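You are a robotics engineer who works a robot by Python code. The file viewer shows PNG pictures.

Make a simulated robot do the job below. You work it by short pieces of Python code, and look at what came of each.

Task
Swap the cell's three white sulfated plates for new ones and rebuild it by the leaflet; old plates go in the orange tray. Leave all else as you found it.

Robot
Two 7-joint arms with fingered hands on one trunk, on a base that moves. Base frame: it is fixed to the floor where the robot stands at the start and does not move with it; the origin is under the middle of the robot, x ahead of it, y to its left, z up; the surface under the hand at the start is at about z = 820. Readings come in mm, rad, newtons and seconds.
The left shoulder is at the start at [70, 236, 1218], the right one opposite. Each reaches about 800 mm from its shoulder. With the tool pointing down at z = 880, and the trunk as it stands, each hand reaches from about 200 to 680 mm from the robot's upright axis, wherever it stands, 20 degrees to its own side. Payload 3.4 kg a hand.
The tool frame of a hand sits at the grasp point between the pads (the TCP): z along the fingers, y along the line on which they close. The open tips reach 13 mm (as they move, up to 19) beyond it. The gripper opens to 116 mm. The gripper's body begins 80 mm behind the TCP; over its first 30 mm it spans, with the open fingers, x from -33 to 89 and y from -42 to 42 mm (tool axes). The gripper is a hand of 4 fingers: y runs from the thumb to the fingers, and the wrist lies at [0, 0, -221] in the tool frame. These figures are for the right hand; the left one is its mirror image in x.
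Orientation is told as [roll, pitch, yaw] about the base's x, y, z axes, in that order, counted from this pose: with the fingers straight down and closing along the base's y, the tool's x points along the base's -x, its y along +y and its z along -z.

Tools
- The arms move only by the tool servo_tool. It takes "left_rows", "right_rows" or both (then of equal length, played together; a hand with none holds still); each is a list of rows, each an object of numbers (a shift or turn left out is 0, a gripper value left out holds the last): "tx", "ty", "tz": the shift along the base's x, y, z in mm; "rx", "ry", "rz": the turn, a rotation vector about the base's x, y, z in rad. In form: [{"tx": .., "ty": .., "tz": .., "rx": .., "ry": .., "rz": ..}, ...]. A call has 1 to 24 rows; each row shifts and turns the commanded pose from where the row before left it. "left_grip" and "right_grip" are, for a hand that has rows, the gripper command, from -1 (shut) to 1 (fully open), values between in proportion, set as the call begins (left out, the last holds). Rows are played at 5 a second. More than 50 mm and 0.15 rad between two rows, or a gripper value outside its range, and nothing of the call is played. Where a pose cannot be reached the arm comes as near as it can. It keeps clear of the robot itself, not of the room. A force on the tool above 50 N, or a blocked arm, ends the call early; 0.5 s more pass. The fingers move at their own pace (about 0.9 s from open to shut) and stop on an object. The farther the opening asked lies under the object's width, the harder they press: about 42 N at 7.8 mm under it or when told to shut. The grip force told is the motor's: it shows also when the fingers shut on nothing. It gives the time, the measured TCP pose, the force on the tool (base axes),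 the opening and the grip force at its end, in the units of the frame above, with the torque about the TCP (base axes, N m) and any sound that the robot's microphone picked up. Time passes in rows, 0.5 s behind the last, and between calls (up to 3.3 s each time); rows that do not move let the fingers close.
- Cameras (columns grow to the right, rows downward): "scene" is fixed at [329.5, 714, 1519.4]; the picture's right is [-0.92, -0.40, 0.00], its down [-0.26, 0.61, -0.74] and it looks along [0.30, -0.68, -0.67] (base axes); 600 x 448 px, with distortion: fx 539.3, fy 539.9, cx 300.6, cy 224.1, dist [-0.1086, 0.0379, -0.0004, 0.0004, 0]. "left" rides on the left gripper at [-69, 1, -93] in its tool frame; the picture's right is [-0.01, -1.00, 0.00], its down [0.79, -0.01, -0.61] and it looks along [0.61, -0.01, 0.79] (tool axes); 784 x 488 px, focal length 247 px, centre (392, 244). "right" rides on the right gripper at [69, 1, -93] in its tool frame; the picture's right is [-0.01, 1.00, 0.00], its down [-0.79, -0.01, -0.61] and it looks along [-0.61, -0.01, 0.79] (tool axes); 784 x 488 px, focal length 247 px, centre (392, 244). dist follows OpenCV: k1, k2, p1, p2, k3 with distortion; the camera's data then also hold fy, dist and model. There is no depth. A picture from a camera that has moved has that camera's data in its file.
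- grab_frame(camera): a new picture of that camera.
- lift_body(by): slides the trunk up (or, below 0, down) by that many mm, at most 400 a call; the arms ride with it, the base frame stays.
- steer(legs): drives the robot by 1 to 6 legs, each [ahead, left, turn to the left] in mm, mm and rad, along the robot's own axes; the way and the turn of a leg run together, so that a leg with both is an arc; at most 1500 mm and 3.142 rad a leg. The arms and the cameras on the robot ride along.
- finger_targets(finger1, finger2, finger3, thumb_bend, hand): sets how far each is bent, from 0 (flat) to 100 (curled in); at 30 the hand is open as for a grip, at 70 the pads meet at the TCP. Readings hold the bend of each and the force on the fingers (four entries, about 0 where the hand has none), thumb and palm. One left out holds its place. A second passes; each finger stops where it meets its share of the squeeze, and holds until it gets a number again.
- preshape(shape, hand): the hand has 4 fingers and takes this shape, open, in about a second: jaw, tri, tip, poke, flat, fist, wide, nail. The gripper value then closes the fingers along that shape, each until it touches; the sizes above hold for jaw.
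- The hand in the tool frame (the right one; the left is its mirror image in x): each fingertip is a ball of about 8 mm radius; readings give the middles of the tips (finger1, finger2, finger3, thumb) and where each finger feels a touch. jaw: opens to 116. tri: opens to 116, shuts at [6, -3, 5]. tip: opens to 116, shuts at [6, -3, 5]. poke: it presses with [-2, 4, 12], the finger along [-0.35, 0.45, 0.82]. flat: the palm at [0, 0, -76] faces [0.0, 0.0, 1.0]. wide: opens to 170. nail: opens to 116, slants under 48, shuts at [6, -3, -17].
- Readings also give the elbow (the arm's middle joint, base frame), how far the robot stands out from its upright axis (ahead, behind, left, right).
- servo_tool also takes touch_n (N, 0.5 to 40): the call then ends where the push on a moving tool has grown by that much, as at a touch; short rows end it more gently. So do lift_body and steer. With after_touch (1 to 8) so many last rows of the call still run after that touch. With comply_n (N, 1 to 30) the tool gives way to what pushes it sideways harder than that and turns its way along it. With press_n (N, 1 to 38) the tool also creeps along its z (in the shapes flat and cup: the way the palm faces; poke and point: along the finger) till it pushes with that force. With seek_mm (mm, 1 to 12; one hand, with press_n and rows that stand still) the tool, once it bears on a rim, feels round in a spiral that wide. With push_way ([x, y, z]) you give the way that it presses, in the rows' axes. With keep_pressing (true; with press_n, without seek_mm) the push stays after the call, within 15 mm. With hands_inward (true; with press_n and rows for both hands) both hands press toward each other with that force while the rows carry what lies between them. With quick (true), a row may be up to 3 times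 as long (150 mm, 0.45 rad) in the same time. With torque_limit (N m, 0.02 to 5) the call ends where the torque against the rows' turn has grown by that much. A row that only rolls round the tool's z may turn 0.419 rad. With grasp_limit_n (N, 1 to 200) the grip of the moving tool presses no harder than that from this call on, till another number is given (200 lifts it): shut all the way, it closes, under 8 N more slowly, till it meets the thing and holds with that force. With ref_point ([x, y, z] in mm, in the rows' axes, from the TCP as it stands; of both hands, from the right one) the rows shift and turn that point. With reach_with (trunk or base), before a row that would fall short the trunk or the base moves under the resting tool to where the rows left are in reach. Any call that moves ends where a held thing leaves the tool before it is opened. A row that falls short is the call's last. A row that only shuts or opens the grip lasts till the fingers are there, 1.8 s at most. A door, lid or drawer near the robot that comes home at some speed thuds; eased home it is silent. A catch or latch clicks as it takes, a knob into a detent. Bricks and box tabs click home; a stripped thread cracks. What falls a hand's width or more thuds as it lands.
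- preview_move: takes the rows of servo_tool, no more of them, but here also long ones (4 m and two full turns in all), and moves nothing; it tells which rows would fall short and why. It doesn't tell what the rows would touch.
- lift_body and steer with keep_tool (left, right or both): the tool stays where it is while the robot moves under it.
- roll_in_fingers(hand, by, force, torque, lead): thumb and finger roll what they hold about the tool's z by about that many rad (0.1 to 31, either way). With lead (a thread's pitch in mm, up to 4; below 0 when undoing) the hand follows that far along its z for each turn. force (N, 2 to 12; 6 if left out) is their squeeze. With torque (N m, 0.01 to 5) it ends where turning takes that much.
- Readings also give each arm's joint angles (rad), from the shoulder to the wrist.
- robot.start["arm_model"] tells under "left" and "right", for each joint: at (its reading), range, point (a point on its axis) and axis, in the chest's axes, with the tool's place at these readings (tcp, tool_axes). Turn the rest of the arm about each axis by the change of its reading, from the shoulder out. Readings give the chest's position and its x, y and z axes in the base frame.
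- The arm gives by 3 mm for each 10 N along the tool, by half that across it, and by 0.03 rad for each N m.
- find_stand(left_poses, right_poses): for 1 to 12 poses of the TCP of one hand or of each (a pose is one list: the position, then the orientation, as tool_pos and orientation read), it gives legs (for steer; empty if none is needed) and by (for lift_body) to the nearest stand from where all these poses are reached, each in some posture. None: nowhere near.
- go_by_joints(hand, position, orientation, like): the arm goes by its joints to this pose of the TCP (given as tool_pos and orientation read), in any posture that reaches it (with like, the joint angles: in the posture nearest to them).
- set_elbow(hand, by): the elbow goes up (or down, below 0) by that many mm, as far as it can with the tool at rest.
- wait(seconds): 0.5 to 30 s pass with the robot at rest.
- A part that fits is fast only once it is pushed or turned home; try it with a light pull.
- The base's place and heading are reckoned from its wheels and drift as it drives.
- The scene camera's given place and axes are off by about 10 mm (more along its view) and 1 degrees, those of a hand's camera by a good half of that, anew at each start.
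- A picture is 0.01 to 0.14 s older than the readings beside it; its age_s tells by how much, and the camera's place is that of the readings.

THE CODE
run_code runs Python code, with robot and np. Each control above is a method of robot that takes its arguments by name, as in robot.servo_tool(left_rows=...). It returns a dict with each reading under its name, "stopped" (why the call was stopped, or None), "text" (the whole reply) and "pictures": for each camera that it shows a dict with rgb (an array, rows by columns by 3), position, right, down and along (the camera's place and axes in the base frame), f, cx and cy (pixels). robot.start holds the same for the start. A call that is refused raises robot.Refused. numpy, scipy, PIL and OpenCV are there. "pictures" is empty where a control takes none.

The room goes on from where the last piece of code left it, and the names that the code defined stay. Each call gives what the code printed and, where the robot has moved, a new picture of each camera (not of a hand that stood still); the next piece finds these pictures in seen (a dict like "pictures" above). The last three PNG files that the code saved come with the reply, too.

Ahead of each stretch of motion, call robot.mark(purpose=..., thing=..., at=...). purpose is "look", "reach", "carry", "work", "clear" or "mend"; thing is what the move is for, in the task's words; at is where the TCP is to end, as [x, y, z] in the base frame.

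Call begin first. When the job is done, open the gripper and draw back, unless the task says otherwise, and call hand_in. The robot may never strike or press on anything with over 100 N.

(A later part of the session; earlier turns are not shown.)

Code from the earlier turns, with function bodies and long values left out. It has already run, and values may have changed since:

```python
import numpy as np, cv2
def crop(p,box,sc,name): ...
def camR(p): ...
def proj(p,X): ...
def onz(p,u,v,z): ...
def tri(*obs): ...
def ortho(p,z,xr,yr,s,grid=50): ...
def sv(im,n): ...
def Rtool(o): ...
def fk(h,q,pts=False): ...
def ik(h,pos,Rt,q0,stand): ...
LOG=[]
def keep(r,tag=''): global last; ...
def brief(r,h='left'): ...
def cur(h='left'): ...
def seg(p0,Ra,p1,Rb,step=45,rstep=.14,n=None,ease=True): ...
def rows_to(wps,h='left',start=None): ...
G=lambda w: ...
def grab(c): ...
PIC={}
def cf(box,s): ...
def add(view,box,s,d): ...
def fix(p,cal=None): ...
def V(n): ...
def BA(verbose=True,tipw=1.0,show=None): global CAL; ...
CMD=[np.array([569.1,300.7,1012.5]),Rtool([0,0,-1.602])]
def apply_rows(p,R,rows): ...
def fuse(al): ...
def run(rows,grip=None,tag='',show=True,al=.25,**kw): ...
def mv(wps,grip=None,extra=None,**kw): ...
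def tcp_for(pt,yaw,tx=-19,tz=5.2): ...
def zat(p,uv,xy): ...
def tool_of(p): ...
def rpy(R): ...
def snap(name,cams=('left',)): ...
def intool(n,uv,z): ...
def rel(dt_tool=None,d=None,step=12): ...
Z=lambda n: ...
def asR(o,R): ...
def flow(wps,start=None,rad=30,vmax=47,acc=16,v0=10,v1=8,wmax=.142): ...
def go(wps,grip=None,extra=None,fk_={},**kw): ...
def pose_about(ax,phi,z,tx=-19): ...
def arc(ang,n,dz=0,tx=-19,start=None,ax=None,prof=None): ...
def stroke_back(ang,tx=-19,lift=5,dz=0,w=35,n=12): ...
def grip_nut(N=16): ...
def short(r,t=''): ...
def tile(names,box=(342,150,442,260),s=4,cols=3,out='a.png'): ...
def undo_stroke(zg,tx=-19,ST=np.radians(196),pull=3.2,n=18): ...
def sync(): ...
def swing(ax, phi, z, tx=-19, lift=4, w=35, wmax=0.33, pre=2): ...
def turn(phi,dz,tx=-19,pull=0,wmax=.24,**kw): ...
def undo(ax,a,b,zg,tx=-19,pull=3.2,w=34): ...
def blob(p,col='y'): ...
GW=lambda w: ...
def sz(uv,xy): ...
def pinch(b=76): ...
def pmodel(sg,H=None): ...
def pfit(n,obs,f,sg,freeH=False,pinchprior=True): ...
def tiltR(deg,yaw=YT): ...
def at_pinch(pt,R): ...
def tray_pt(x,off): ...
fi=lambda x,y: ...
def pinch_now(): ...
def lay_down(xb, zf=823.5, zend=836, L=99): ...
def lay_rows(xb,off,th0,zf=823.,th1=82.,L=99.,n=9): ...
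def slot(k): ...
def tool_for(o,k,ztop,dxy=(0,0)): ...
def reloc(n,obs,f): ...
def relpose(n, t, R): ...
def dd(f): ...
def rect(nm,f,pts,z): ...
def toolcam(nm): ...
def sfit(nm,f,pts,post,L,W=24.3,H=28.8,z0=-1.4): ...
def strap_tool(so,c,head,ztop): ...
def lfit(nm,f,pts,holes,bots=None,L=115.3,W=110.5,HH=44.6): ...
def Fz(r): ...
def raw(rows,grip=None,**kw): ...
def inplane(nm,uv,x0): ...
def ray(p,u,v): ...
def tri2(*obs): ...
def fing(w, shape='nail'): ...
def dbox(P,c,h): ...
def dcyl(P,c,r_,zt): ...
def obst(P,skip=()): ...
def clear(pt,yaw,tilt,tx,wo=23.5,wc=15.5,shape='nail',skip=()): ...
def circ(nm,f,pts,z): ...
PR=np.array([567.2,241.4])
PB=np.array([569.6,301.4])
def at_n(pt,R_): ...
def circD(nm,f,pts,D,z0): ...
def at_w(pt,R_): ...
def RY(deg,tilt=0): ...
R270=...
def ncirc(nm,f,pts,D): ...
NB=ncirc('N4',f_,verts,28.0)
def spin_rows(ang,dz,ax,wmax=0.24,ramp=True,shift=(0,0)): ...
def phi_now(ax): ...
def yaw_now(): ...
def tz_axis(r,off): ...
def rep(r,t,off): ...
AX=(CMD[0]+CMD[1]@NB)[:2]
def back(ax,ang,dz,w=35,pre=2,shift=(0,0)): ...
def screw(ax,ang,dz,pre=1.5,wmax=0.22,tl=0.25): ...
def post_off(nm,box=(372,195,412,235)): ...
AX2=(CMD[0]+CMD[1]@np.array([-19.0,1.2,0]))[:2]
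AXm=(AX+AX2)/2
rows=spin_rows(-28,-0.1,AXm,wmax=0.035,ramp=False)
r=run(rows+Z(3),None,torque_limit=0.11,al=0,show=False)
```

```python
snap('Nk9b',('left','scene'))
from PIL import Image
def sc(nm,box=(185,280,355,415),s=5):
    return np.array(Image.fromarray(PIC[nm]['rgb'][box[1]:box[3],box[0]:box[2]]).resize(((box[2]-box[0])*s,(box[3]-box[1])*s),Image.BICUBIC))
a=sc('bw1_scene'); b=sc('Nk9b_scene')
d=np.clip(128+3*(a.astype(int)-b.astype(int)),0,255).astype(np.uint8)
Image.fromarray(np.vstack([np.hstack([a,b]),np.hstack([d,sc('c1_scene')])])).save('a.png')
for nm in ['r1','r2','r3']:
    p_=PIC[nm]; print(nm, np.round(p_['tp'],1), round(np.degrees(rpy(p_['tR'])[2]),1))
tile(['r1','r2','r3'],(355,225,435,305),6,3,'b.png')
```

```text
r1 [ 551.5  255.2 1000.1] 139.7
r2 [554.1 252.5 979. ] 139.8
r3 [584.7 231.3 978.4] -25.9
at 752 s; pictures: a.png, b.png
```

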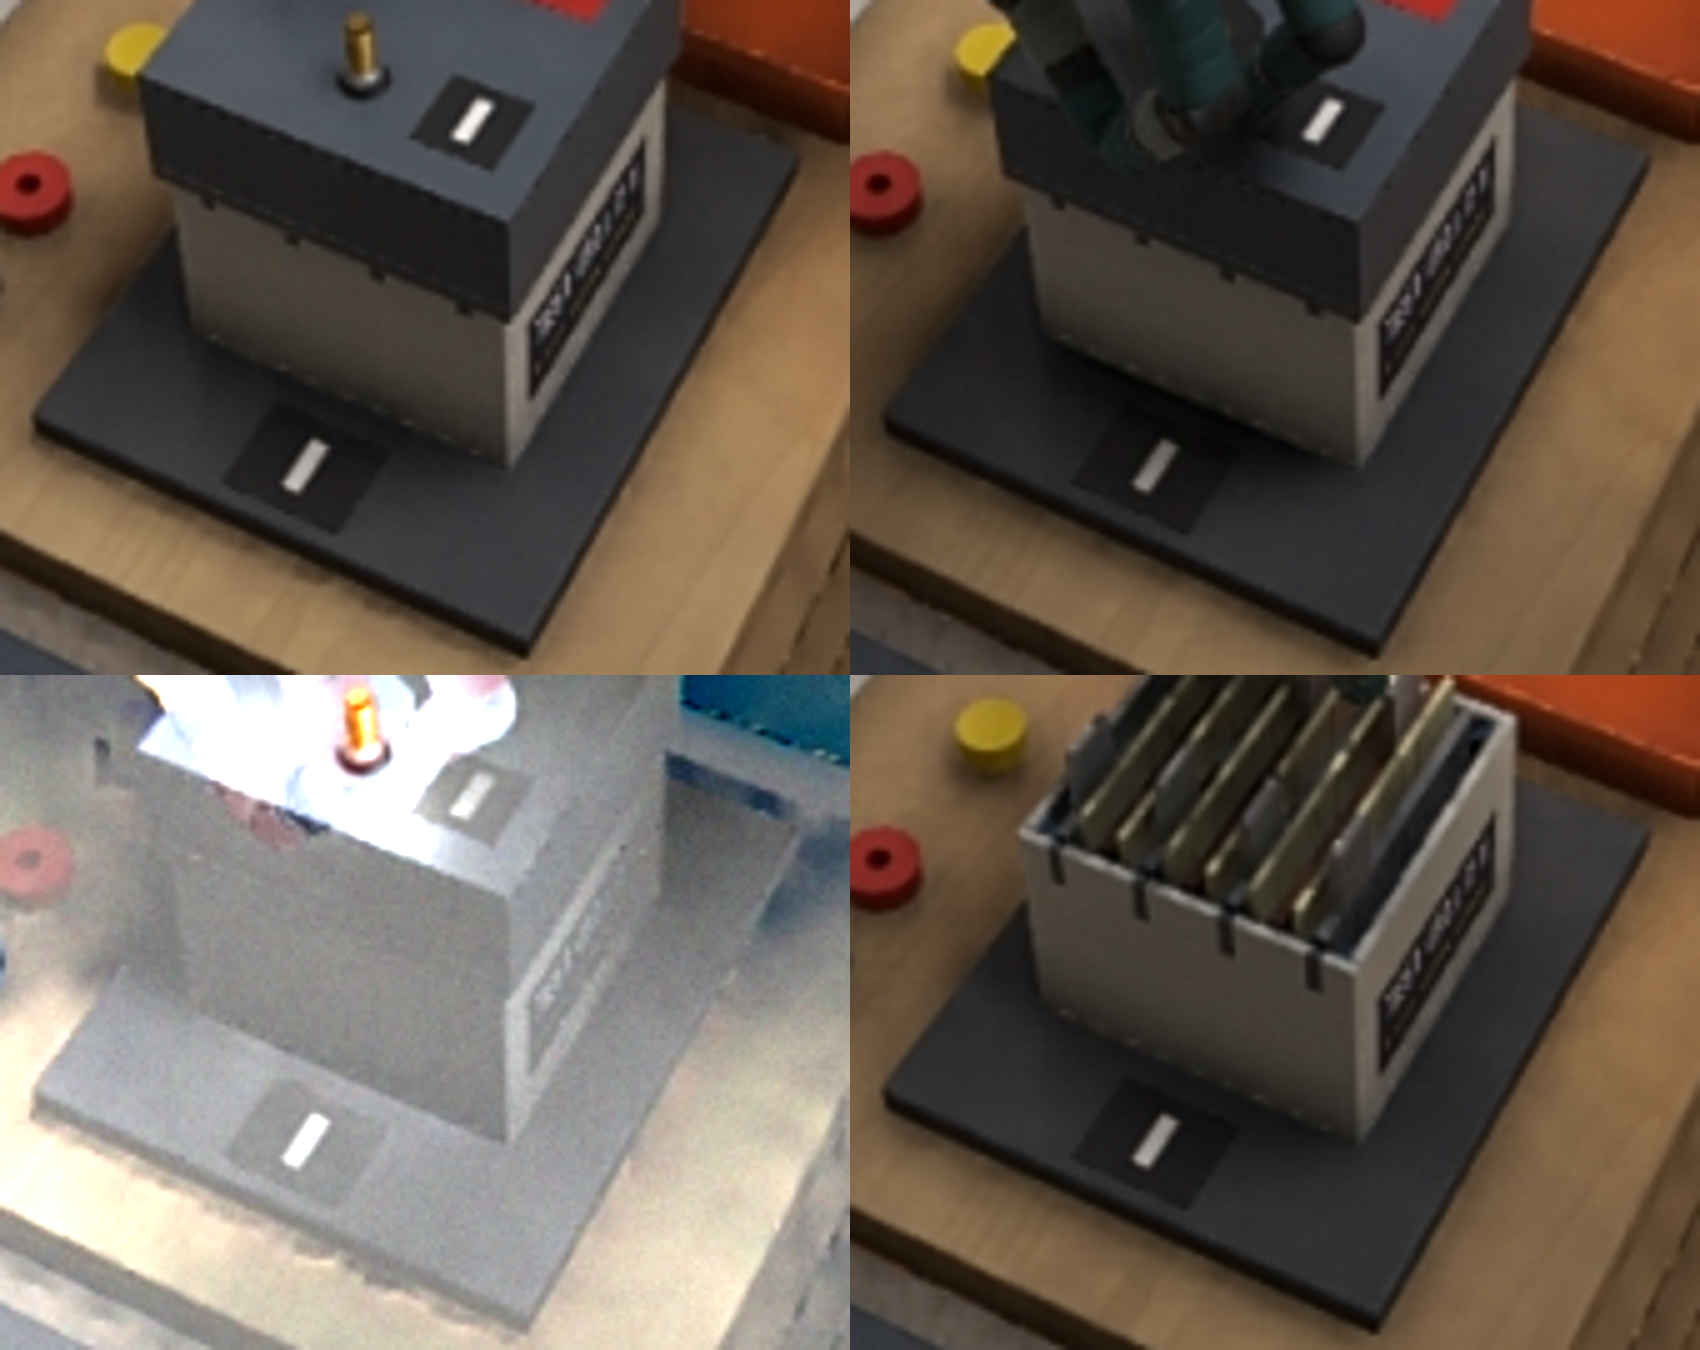

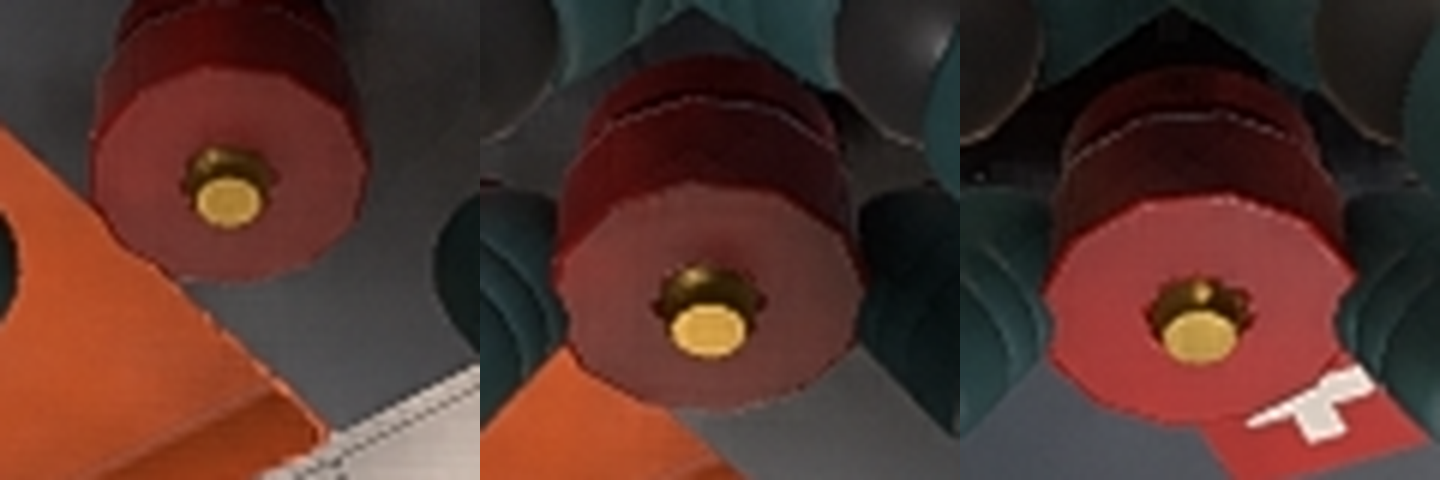

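```python
AX2=(CMD[0]+CMD[1]@np.array([-19.0,1.2,0]))[:2]; print(AX2)
rows=spin_rows(-20,-0.1,AX2,wmax=0.03,ramp=False); print(len(rows))
r=run(rows+Z(3),-1,grasp_limit_n=28,torque_limit=0.2,al=0,show=False); rep(r,'snug',NB); print(CMD[0],yaw_now()); print(r['stopped']); print([l for l in r['text'].split('\n') if not l.startswith(('left_','right_','chest','trunk','robot x','stands'))])
snap('Nk10')
tile(['Nk8','Nk9','Nk10'],(352,165,432,250),6,3,'a.png')
```

```text
[567.97 301.96]
12
snug | stop: stopped in row 7 (left hand): the torque grew by the amount  | pos [576.9, 319.8, 978.0] yaw -116.5 F [-0.7, 0.5, 0.7] Tz 0.34 Tax 0.355 ff [29.1, 0.0, 0.1, 0.1, 29.9] []
[576.9 319.8 978. ] -116.53961552960938
stopped in row 7 (left hand): the torque grew by the amount asked; the commanded pose is now the measured one
['clock: 754.5', "left joints allow a turn about the tool's z of: [2.618, -3.316]", 'stopped in row 7 (left hand): the torque grew by the amount asked; the commanded pose is now the measured one']
at 755 s; pictures: scene, left, a.png
```

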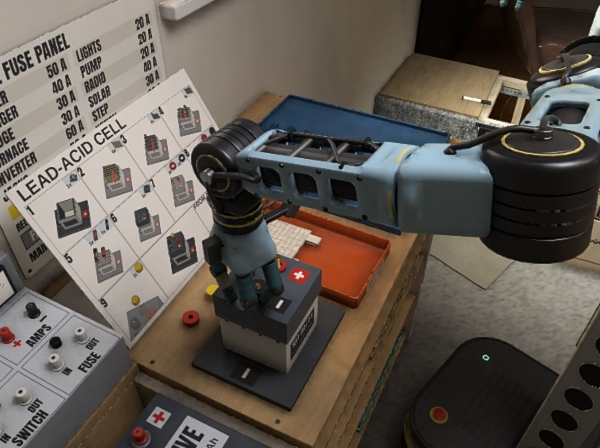

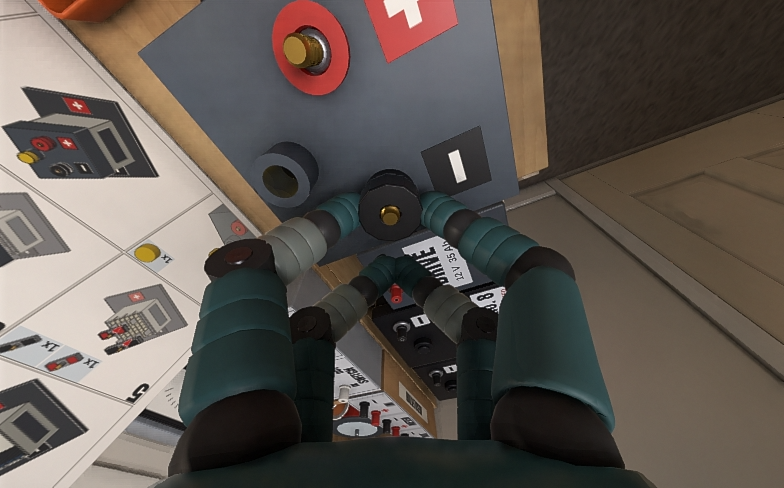

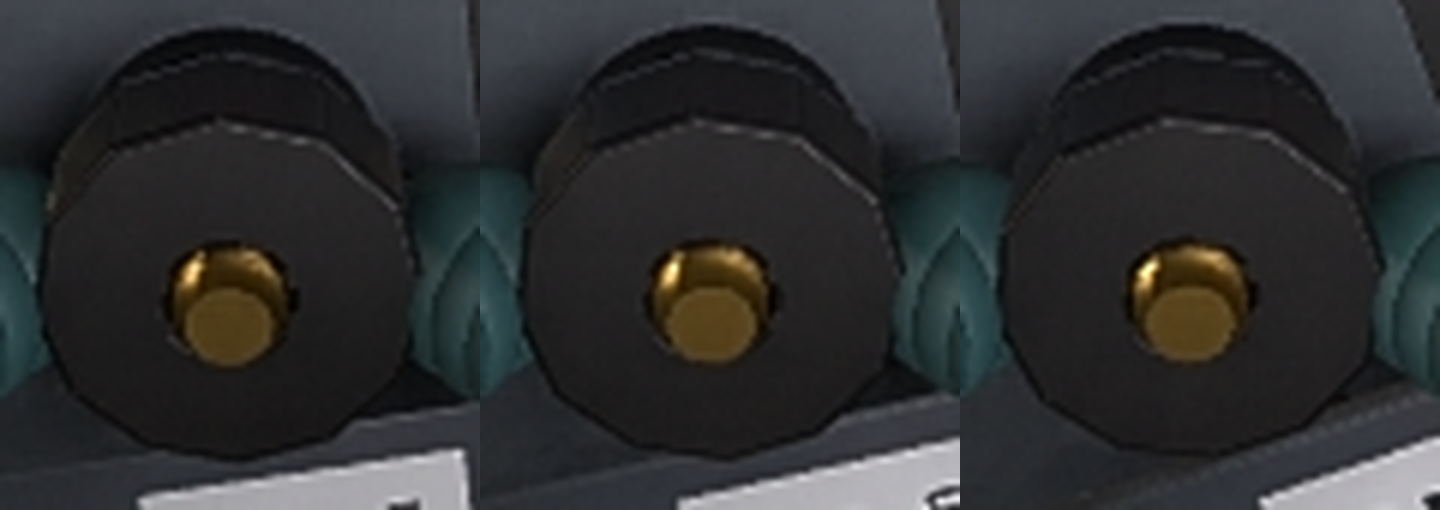

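```python
crop(PIC['N3'],(345,45,450,160),9,'a.png')
crop(PIC['N5'],(530,5,605,75),10,'b.png')
```

```text
at 755 s; pictures: a.png, b.png
```

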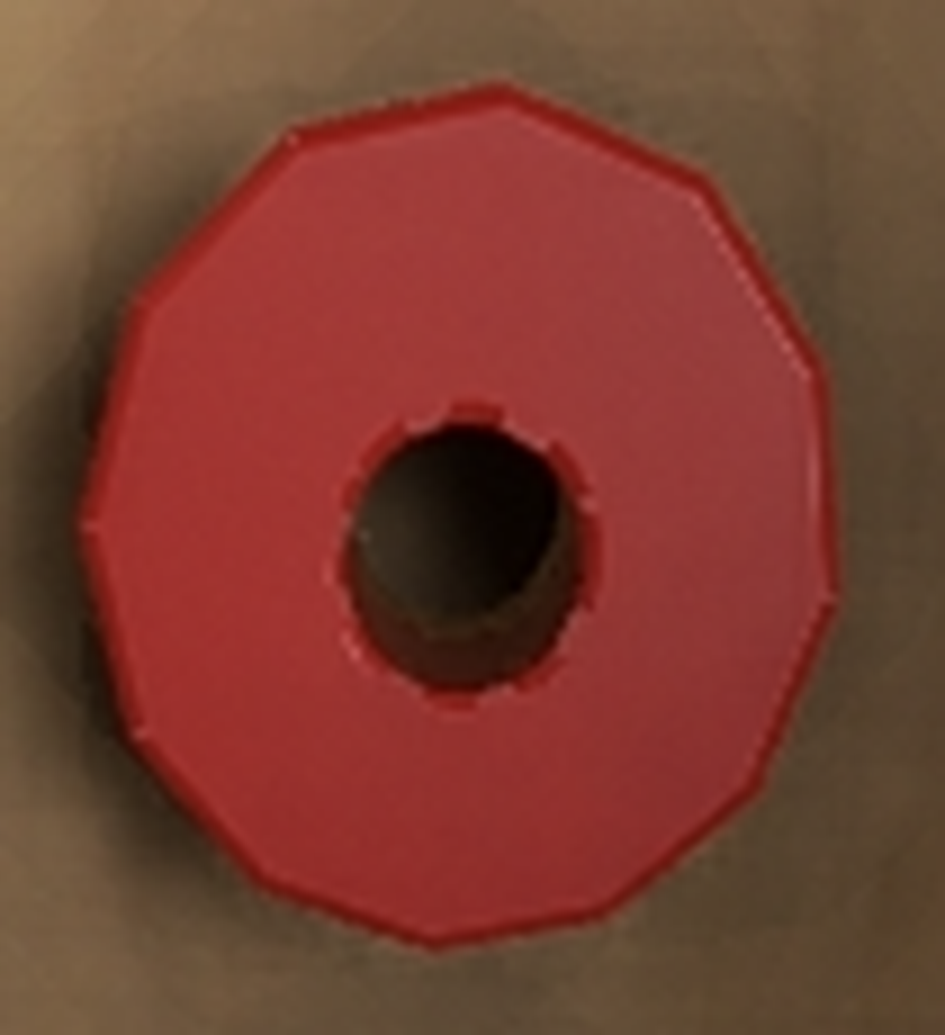

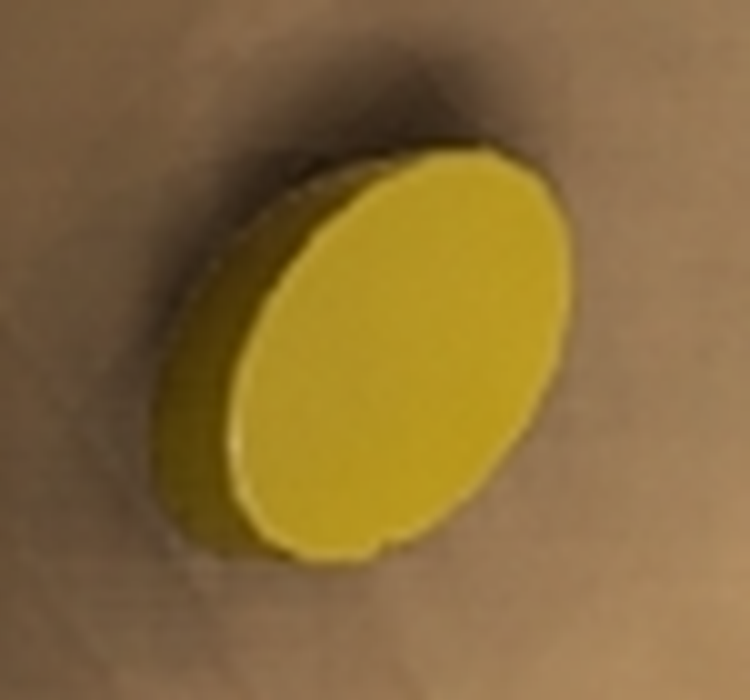

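```python
f_=cf((345,45),9)
vr=[(503,82),(707,177),(824,368),(838,597),(762,785),(615,913),(435,950),(258,888),(127,735),(78,522),(131,305),(288,131)]
t_=ncirc('N3',f_,vr,28.3); pN,RN=PIC['N3']['rd']; RNUT=pN+RN@t_; print(RNUT)
f_=cf((530,5),10)
print(circ('N5',f_,[(470,147),(573,270),(520,430),(335,562),(228,440),(320,232)],838))
tgt=np.array([RNUT[0],RNUT[1],864.])-R270@np.array([19,0,0]); print(tgt)
p0=CMD[0].copy()
wps=[(p0+np.array([0,0,30.]),CMD[1]),(np.array([640,298,1018.]),RY(258)),(np.array([700,276,990.]),R270),(np.array([tgt[0]-1,tgt[1],930.]),R270),(tgt,R270)]
rows=flow(wps,rad=25,vmax=32,acc=9,v0=9,v1=5)
print(len(rows)); print(robot.preview_move(left_rows=rows[:24])['text'][:100])
P_=p0.copy(); y_=yaw_now()+360
for r_ in rows:
    P_=P_+[r_['tx'],r_['ty'],r_['tz']]; y_+=np.degrees(r_['rz']); print(P_.round(0),round(y_))
```

```text
tool [-59.14   1.18 -91.69] res 0.0
[707.05 292.46 926.5 ]
 circle [698.29 228.73 838.  ] D 23.52 tool [ -81.29 -131.68  146.19] res 0.21
[698.29 228.73 838.  ]
[706.39 273.47 864.  ]
12
every row is in reach
left fingertips at the last pose, as now bent (base frame): [[724.0, 253.0, 85
[577. 320. 990.] 243
[ 584.  318. 1008.] 245
[ 609.  309. 1013.] 251
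[ 636.  299. 1015.] 257
[ 663.  290. 1007.] 262
[688. 281. 994.] 266
[702. 275. 970.] 268
[704. 274. 941.] 268
[706. 273. 912.] 268
[706. 273. 888.] 268
[706. 273. 872.] 268
[706. 273. 864.] 268
at 755 s; pictures: scene
```

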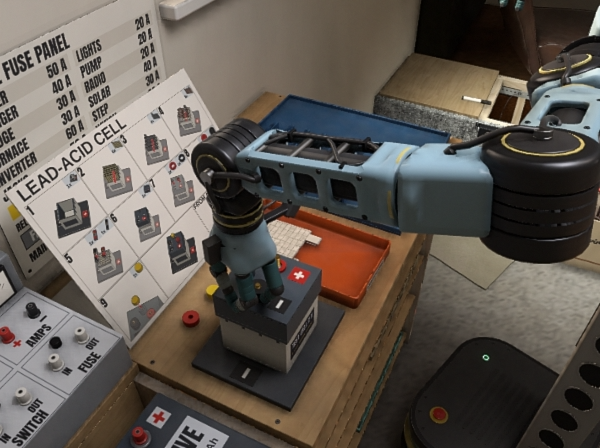

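```python
f_=cf((345,45),9)
c_=circ('N3',f_,vr,833.5)
p_=V('N3'); t_=p_['tR'].T@(c_-p_['tp']); RNUT=pN+RN@t_; print(RNUT)
assert abs(RNUT[0]-705)<4 and abs(RNUT[1]-293)<4
tgt=np.array([RNUT[0],RNUT[1],864.])-R270@np.array([19,0,0]); print(tgt)
robot.mark(purpose="clear", thing="black nut", at=[577,320,1008])
r=run(Z(3),G(37),show=False); rep(r,'open',NB)
robot.mark(purpose="reach", thing="red nut", at=[float(tgt[0]),float(tgt[1]),835.0])
p0=CMD[0].copy()
wps=[(p0+np.array([0,0,32.]),CMD[1]),(np.array([640,298,1018.]),RY(258)),(np.array([700,276,990.]),R270),(np.array([tgt[0]-1,tgt[1],930.]),R270),(tgt,R270)]
r=go(wps,None,fk_=dict(rad=20,vmax=30,acc=8,v0=9,v1=5))
snap('R1')
crop(PIC['R1'],(300,110,490,300),6,'a.png')
```

```text
circle [704.13 294.17 833.5 ] D 28.17 tool [-59.28  -0.61   1.14] res 0.06
[704.8  292.68 833.69]
[704.13 273.69 864.  ]
open | stop:  | pos [577.2, 319.5, 978.3] yaw -117.1 F [-0.6, 0.0, 0.3] Tz 0.03 Tax 0.04 ff [0.0, 0.0, 0.0, 0.1, 0.1] []
stop: None | pos [703.6, 272.7, 864.1] ori [0.001, 0.0, -1.612] F [0.1, -1.6, -0.1] T [0.0, -0.02, -0.03] w 37.4 gf 0.1
   > left joints allow a turn about the tool's z of: [2.967, -2.793]
      meas-cmd [-0.5 -1.   0.1] [-0.   -0.   -0.01] | tips [[-18.8, 27.0, 5.5], [18.6, 25.7, 4.9], [19.0, -25.9, 3.7], [-19.4, -26.1, 4.4]] ff [0.1, 0.0, 0.1, 0.0, 0.0, 0.0]
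at 759 s; pictures: scene, left, a.png
```

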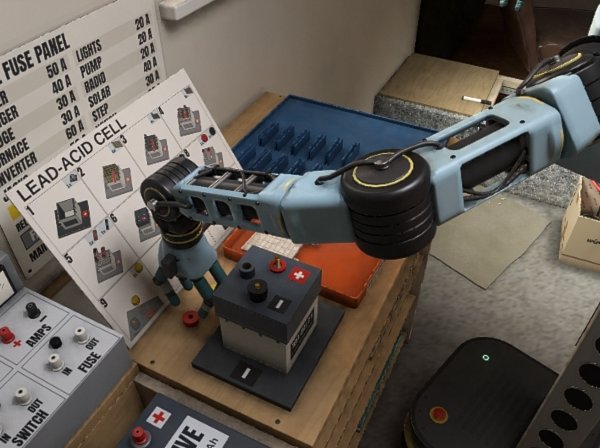

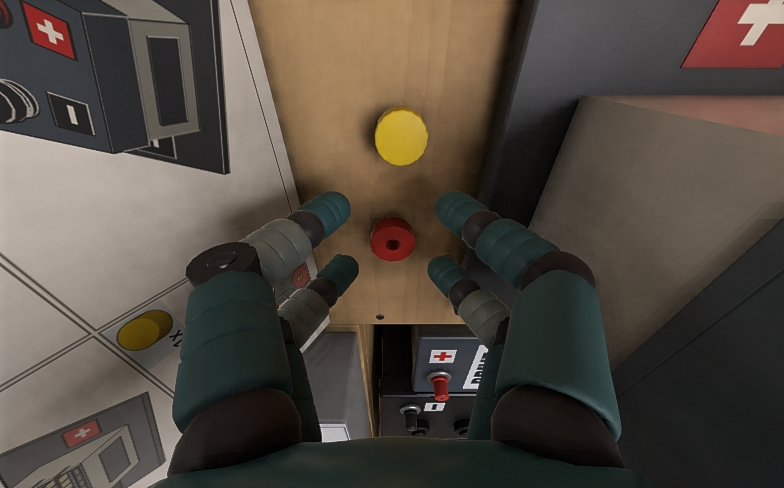

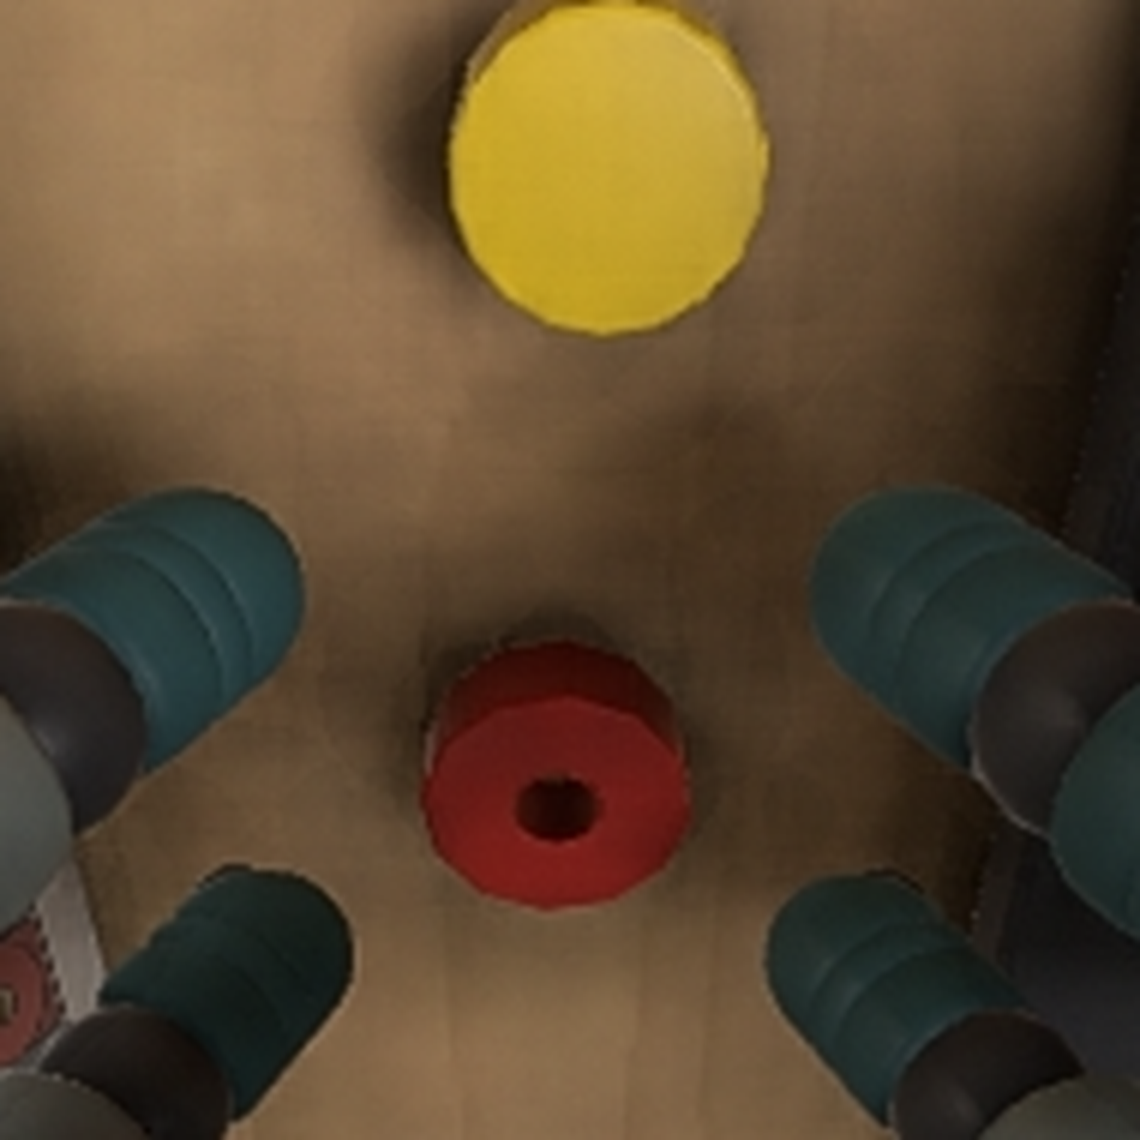

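```python
f_=cf((300,110),6)
pr=[(422,800),(691,803),(565,694),(550,911),(445,742),(675,745),(445,865),(668,868)]
c_=circ('R1',f_,pr,833.5); circD('R1',f_,pr,28.0,833.5)
pc=[(449,165),(769,155),(610,3),(603,337),(495,50),(725,50),(495,285),(720,285)]
c2=circ('R1',f_,pc,838); circD('R1',f_,pc,24.0,838)
print(CMD[0])
```

```text
circle [702.69 293.87 833.5 ] D 28.17 tool [20.29  0.12 29.39] res 0.31
 circle [702.68 293.33 834.21] D 28.0 tool [19.74  0.12 28.68] res 0.31
 circle [696.54 231.   838.  ] D 23.85 tool [-42.79  -3.46  25.05] res 0.18
 circle [696.52 231.19 837.27] D 24.0 tool [-42.6   -3.49  25.77] res 0.18
[704.   273.44 864.02]
at 759 s; pictures: none, as the robot has not moved
```

```python
r=run([dict(ty=0.9,tx=0.1,tz=-5)]+[dict(tz=-5)]*4+[dict(tz=-2.2),dict(tz=-1.3)],None,touch_n=2.0)
snap('R2')
crop(PIC['R2'],(335,215,455,325),8,'a.png')
```

```text
stop: None | pos [702.8, 273.7, 834.2] ori [0.001, 0.0, -1.612] F [-0.3, -0.1, 0.7] T [0.01, 0.02, 0.02] w 37.4 gf 0.0
   > left joints allow a turn about the tool's z of: [2.967, -2.793]
      meas-cmd [-1.3 -0.6 -1.3] [-0.   -0.   -0.01] | tips [[-18.8, 27.0, 5.5], [18.6, 25.7, 4.9], [19.0, -25.9, 3.7], [-19.4, -26.1, 4.4]] ff [0.0, 0.0, 0.1, 0.1, 0.1, 0.0]
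at 761 s; pictures: scene, left, a.png
```

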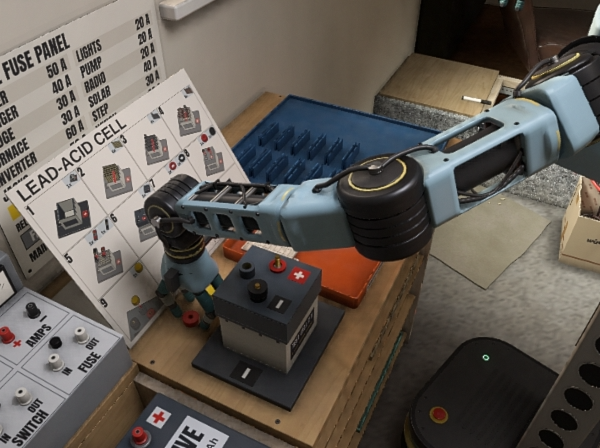

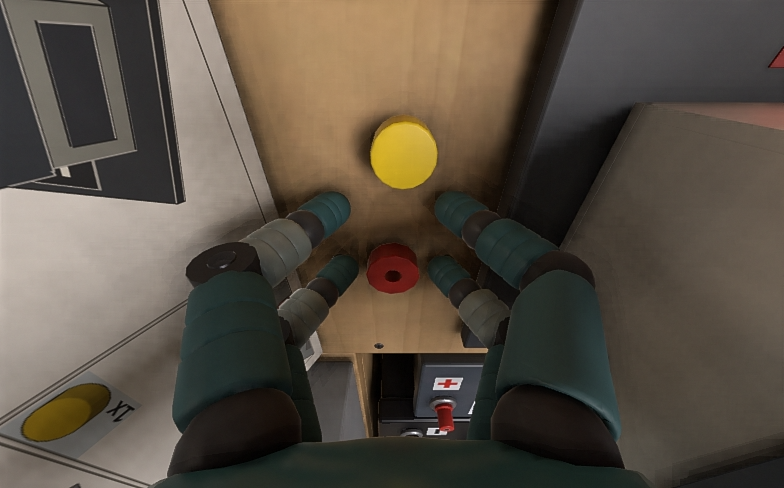

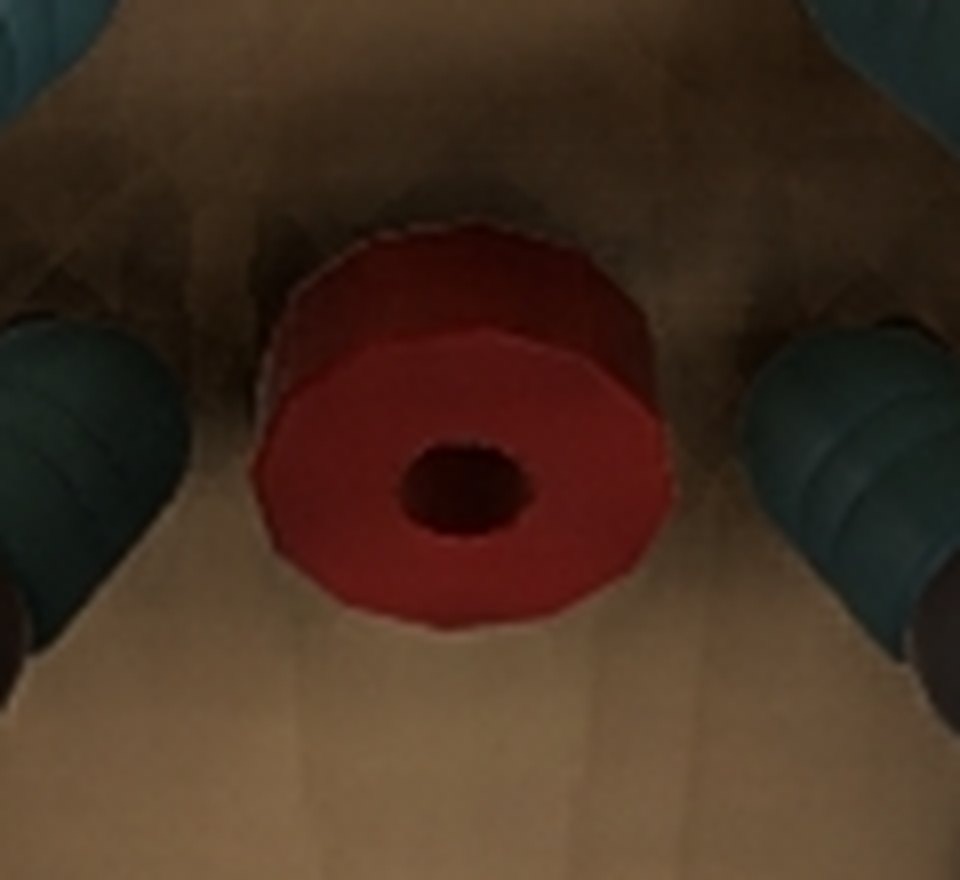

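```python
f_=cf((335,215),8)
t_=ncirc('R2',f_,[(250,475),(680,490),(483,327),(450,630),(365,340),(585,355),(287,398),(655,415),(275,548),(635,562),(345,605),(555,612)],28.2)
r=run(Z(8),-1,grasp_limit_n=18)
snap('R3')
crop(PIC['R3'],(335,215,455,325),8,'a.png')
```

```text
tool [20.31  0.25  2.28] res 0.4
stop: None | pos [702.8, 273.6, 834.1] ori [0.001, 0.0, -1.612] F [-0.1, 1.4, -0.1] T [0.03, 0.01, 0.01] w 7.6 gf 18.1
   > left joints allow a turn about the tool's z of: [2.967, -2.793]
      meas-cmd [-1.  -0.6 -1.1] [-0. -0. -0.] | tips [[-19.0, 5.0, 3.3], [19.1, 16.8, 4.5], [19.0, -18.3, 3.4], [-17.8, -5.3, 2.9]] ff [0.0, 15.3, 15.3, 0.0, 0.1, 0.1]
at 768 s; pictures: scene, left, a.png
```

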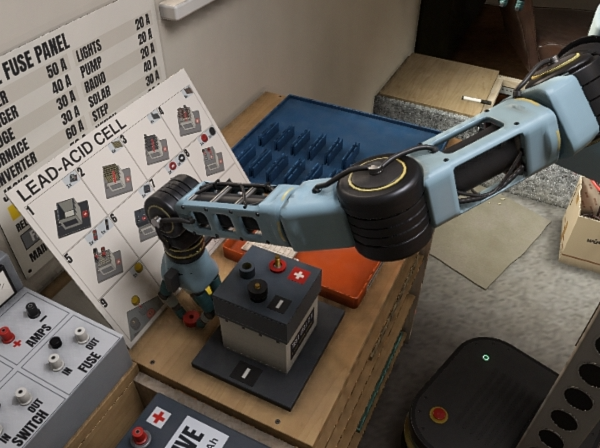

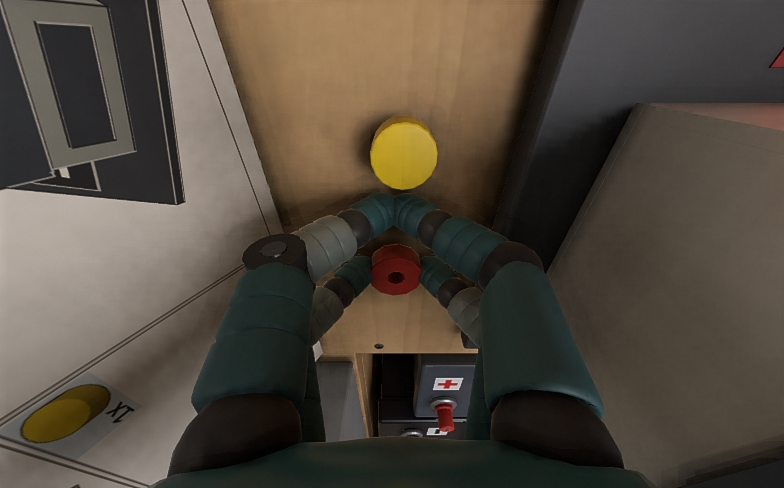

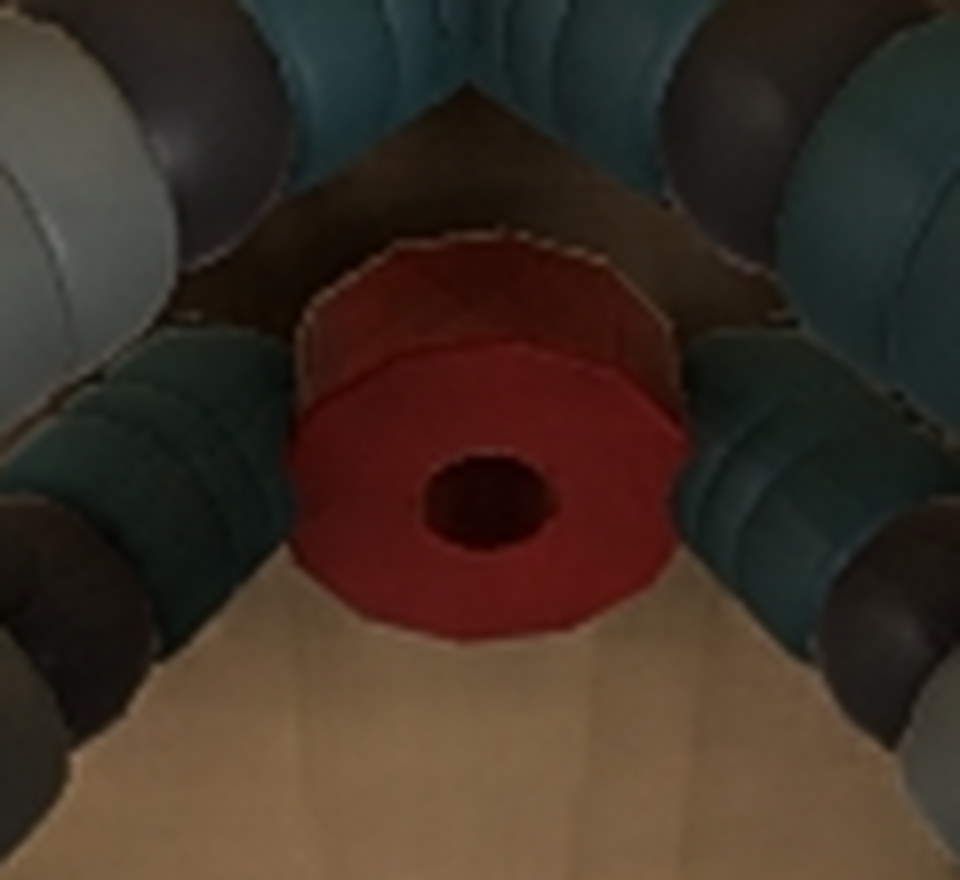

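```python
NR=ncirc('R3',f_,[(508,337),(385,352),(612,367),(305,410),(682,430),(297,560),(365,615),(468,641),(575,627),(660,578)],28.2)
def dcyl(P,c,r,zt):
    h=np.linalg.norm(P[:,:2]-c,axis=1)-r; v=P[:,2]-zt
    return np.where((h>0)&(v>0),np.hypot(h,v),np.maximum(h,v))
def hand_pts(p,R_,w):
    out=[]
    for x in (-19,19):
        for sg in (1,-1):
            a=np.array([x,sg*(w/2+8),4.5]); b=np.array([x,sg*(w/2+8+11),-10.6]); c=np.array([x,sg*(w/2+8+33),-31.5])
            for t in np.linspace(0,1,6): out+= [a+t*(b-a), b+t*(c-b)]
    return p+np.array(out)@R_.T
for ph in (-15,-20,-25,-30,-205,-210,-215,-222):
    R_=RY(ph); p=np.array([PR[0],PR[1],977.])-R_@np.array([19,0,0]); P=hand_pts(p,R_,35)
    print(ph,'neck',(dcyl(P,np.array([601.2,270.4]),12.5,975.5).min()-8.3).round(1),'bnut',(dcyl(P,PB,14.1,979.5).min()-8.3).round(1),'bpost',(dcyl(P,PB,4,982.5).min()-8.3).round(1))
for ph in (16,215):
    R_=RY(ph+180); p=np.array([PB[0],PB[1],978.])+R_@np.array([19,0,0]); P=hand_pts(p,R_,35)
    print('black',ph,'neck',(dcyl(P,np.array([601.2,270.4]),12.5,975.5).min()-8.3).round(1),'rnut',(dcyl(P,PR,14.1,979.5).min()-8.3).round(1))
```

```text
tool [20.1  -1.25  1.  ] res 0.23
-15 neck -5.2 bnut 5.9 bpost 11.7
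-20 neck -1.7 bnut 7.5 bpost 14.0
-25 neck 1.2 bnut 9.5 bpost 16.8
-30 neck -0.9 bnut 11.8 bpost 19.8
-205 neck 1.2 bnut 4.4 bpost 10.8
-210 neck -0.9 bnut 0.6 bpost 6.8
-215 neck -2.5 bnut -2.8 bpost 3.4
-222 neck -4.0 bnut -6.2 bpost -0.7
black 16 neck -1.3 rnut 8.2
black 215 neck -3.1 rnut -4.8
at 768 s; pictures: none, as the robot has not moved
```

```python
R335=RY(335)
tgt=np.array([PR[0]+0.1,PR[1],1002.0])-R335@NR; print(tgt)
robot.mark(purpose="carry", thing="red nut", at=[float(tgt[0]),float(tgt[1]),982.0])
p0=CMD[0].copy()
wps=[(p0+np.array([0,0,65.]),R270),(np.array([694,268,975.]),RY(274)),(np.array([655,252,1014.]),RY(298)),(np.array([605,238,1014.]),RY(326)),(tgt,R335)]
rows=flow(wps,rad=25,vmax=38,acc=10,v0=8,v1=5)
P_=p0.copy(); y_=268
for r_ in rows:
    P_=P_+[r_['tx'],r_['ty'],r_['tz']]; y_+=np.degrees(r_['rz']); print(P_.round(0),round(y_))
r=go(wps,None,fk_=dict(rad=25,vmax=38,acc=10,v0=8,v1=5))
snap('R4')
crop(PIC['R4'],(335,195,455,315),8,'a.png')
```

```text
[ 586.05  234.04 1003.  ]
[704. 274. 848.] 268
[704. 274. 871.] 268
[702. 273. 904.] 269
[698. 271. 941.] 271
[690. 266. 975.] 275
[679. 262. 990.] 283
[ 666.  257. 1002.] 291
[ 651.  251. 1010.] 299
[ 638.  247. 1014.] 308
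[ 624.  243. 1014.] 316
[ 610.  239. 1014.] 324
[ 594.  236. 1008.] 331
[ 586.  234. 1003.] 335
stop: None | pos [587.5, 234.1, 1002.7] ori [0.003, 0.001, -0.444] F [1.0, -0.8, 0.0] T [-0.01, -0.02, 0.01] w 7.6 gf 17.5
   > left joints allow a turn about the tool's z of: [4.538, -1.396]
      meas-cmd [ 1.5  0.1 -0.3] [ 0.   -0.   -0.01] | tips [[-19.0, 5.0, 3.3], [19.1, 16.8, 4.5], [19.0, -18.3, 3.4], [-17.8, -5.3, 2.9]] ff [0.0, 15.4, 15.5, 0.0, 0.0, 0.0]
at 774 s; pictures: scene, left, a.png
```

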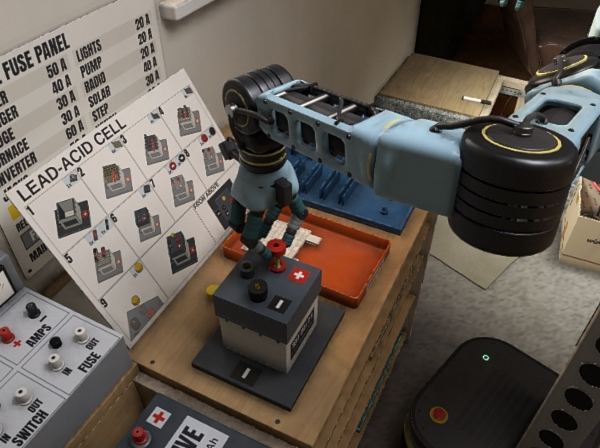

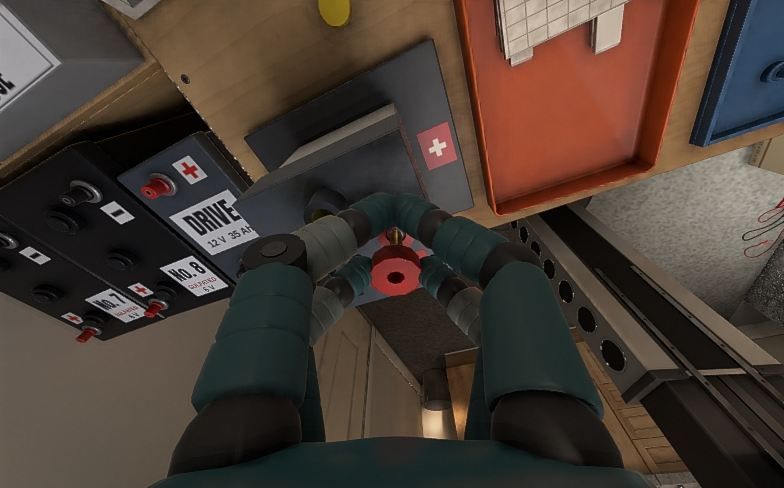

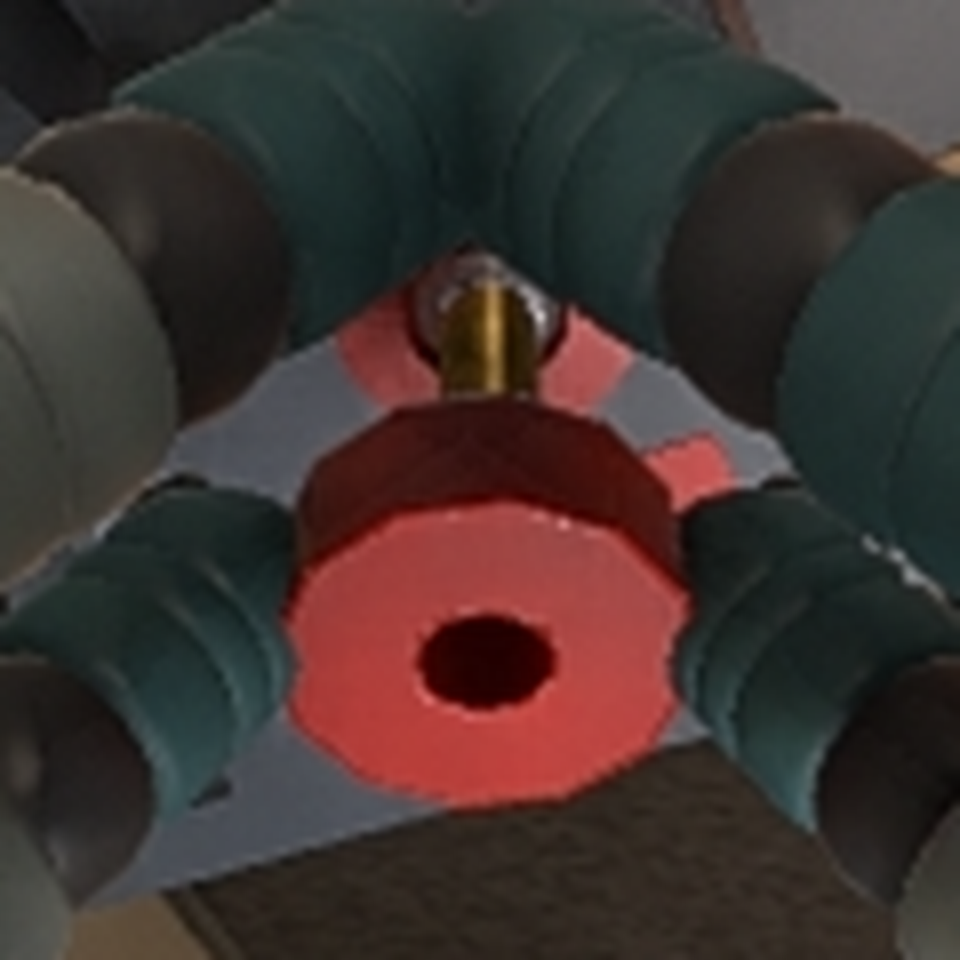

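```python
f_=cf((335,195),8)
NR=ncirc('R4',f_,[(500,497),(385,512),(608,522),(302,572),(682,585),(298,722),(362,775),(462,804),(572,793),(655,745)],28.2)
print('shoulder',intool('R4',f_(487,310),965.5))
print('brass edge',intool('R4',f_(488,283),967.0))
crop(PIC['rn1'],(335,195,455,315),8,'a.png')
print(PIC['rn1']['rd'][0],PIC['rn1']['tp'],PIC['R4']['tp'])
crop(PIC['R4'],(370,215,422,255),20,'b.png')
```

```text
tool [19.19 -1.34 -0.02] res 0.24
shoulder (array([567.82, 240.51, 965.5 ]), array([18.43, -1.81, 38.65]))
brass edge (array([571.12, 238.92, 967.  ]), array([14.77, -1.82, 37.15]))
[ 584.6  233.6 1006.9] [ 582.68  232.62 1005.97] [ 585.28  234.15 1004.12]
at 774 s; pictures: a.png, b.png
```

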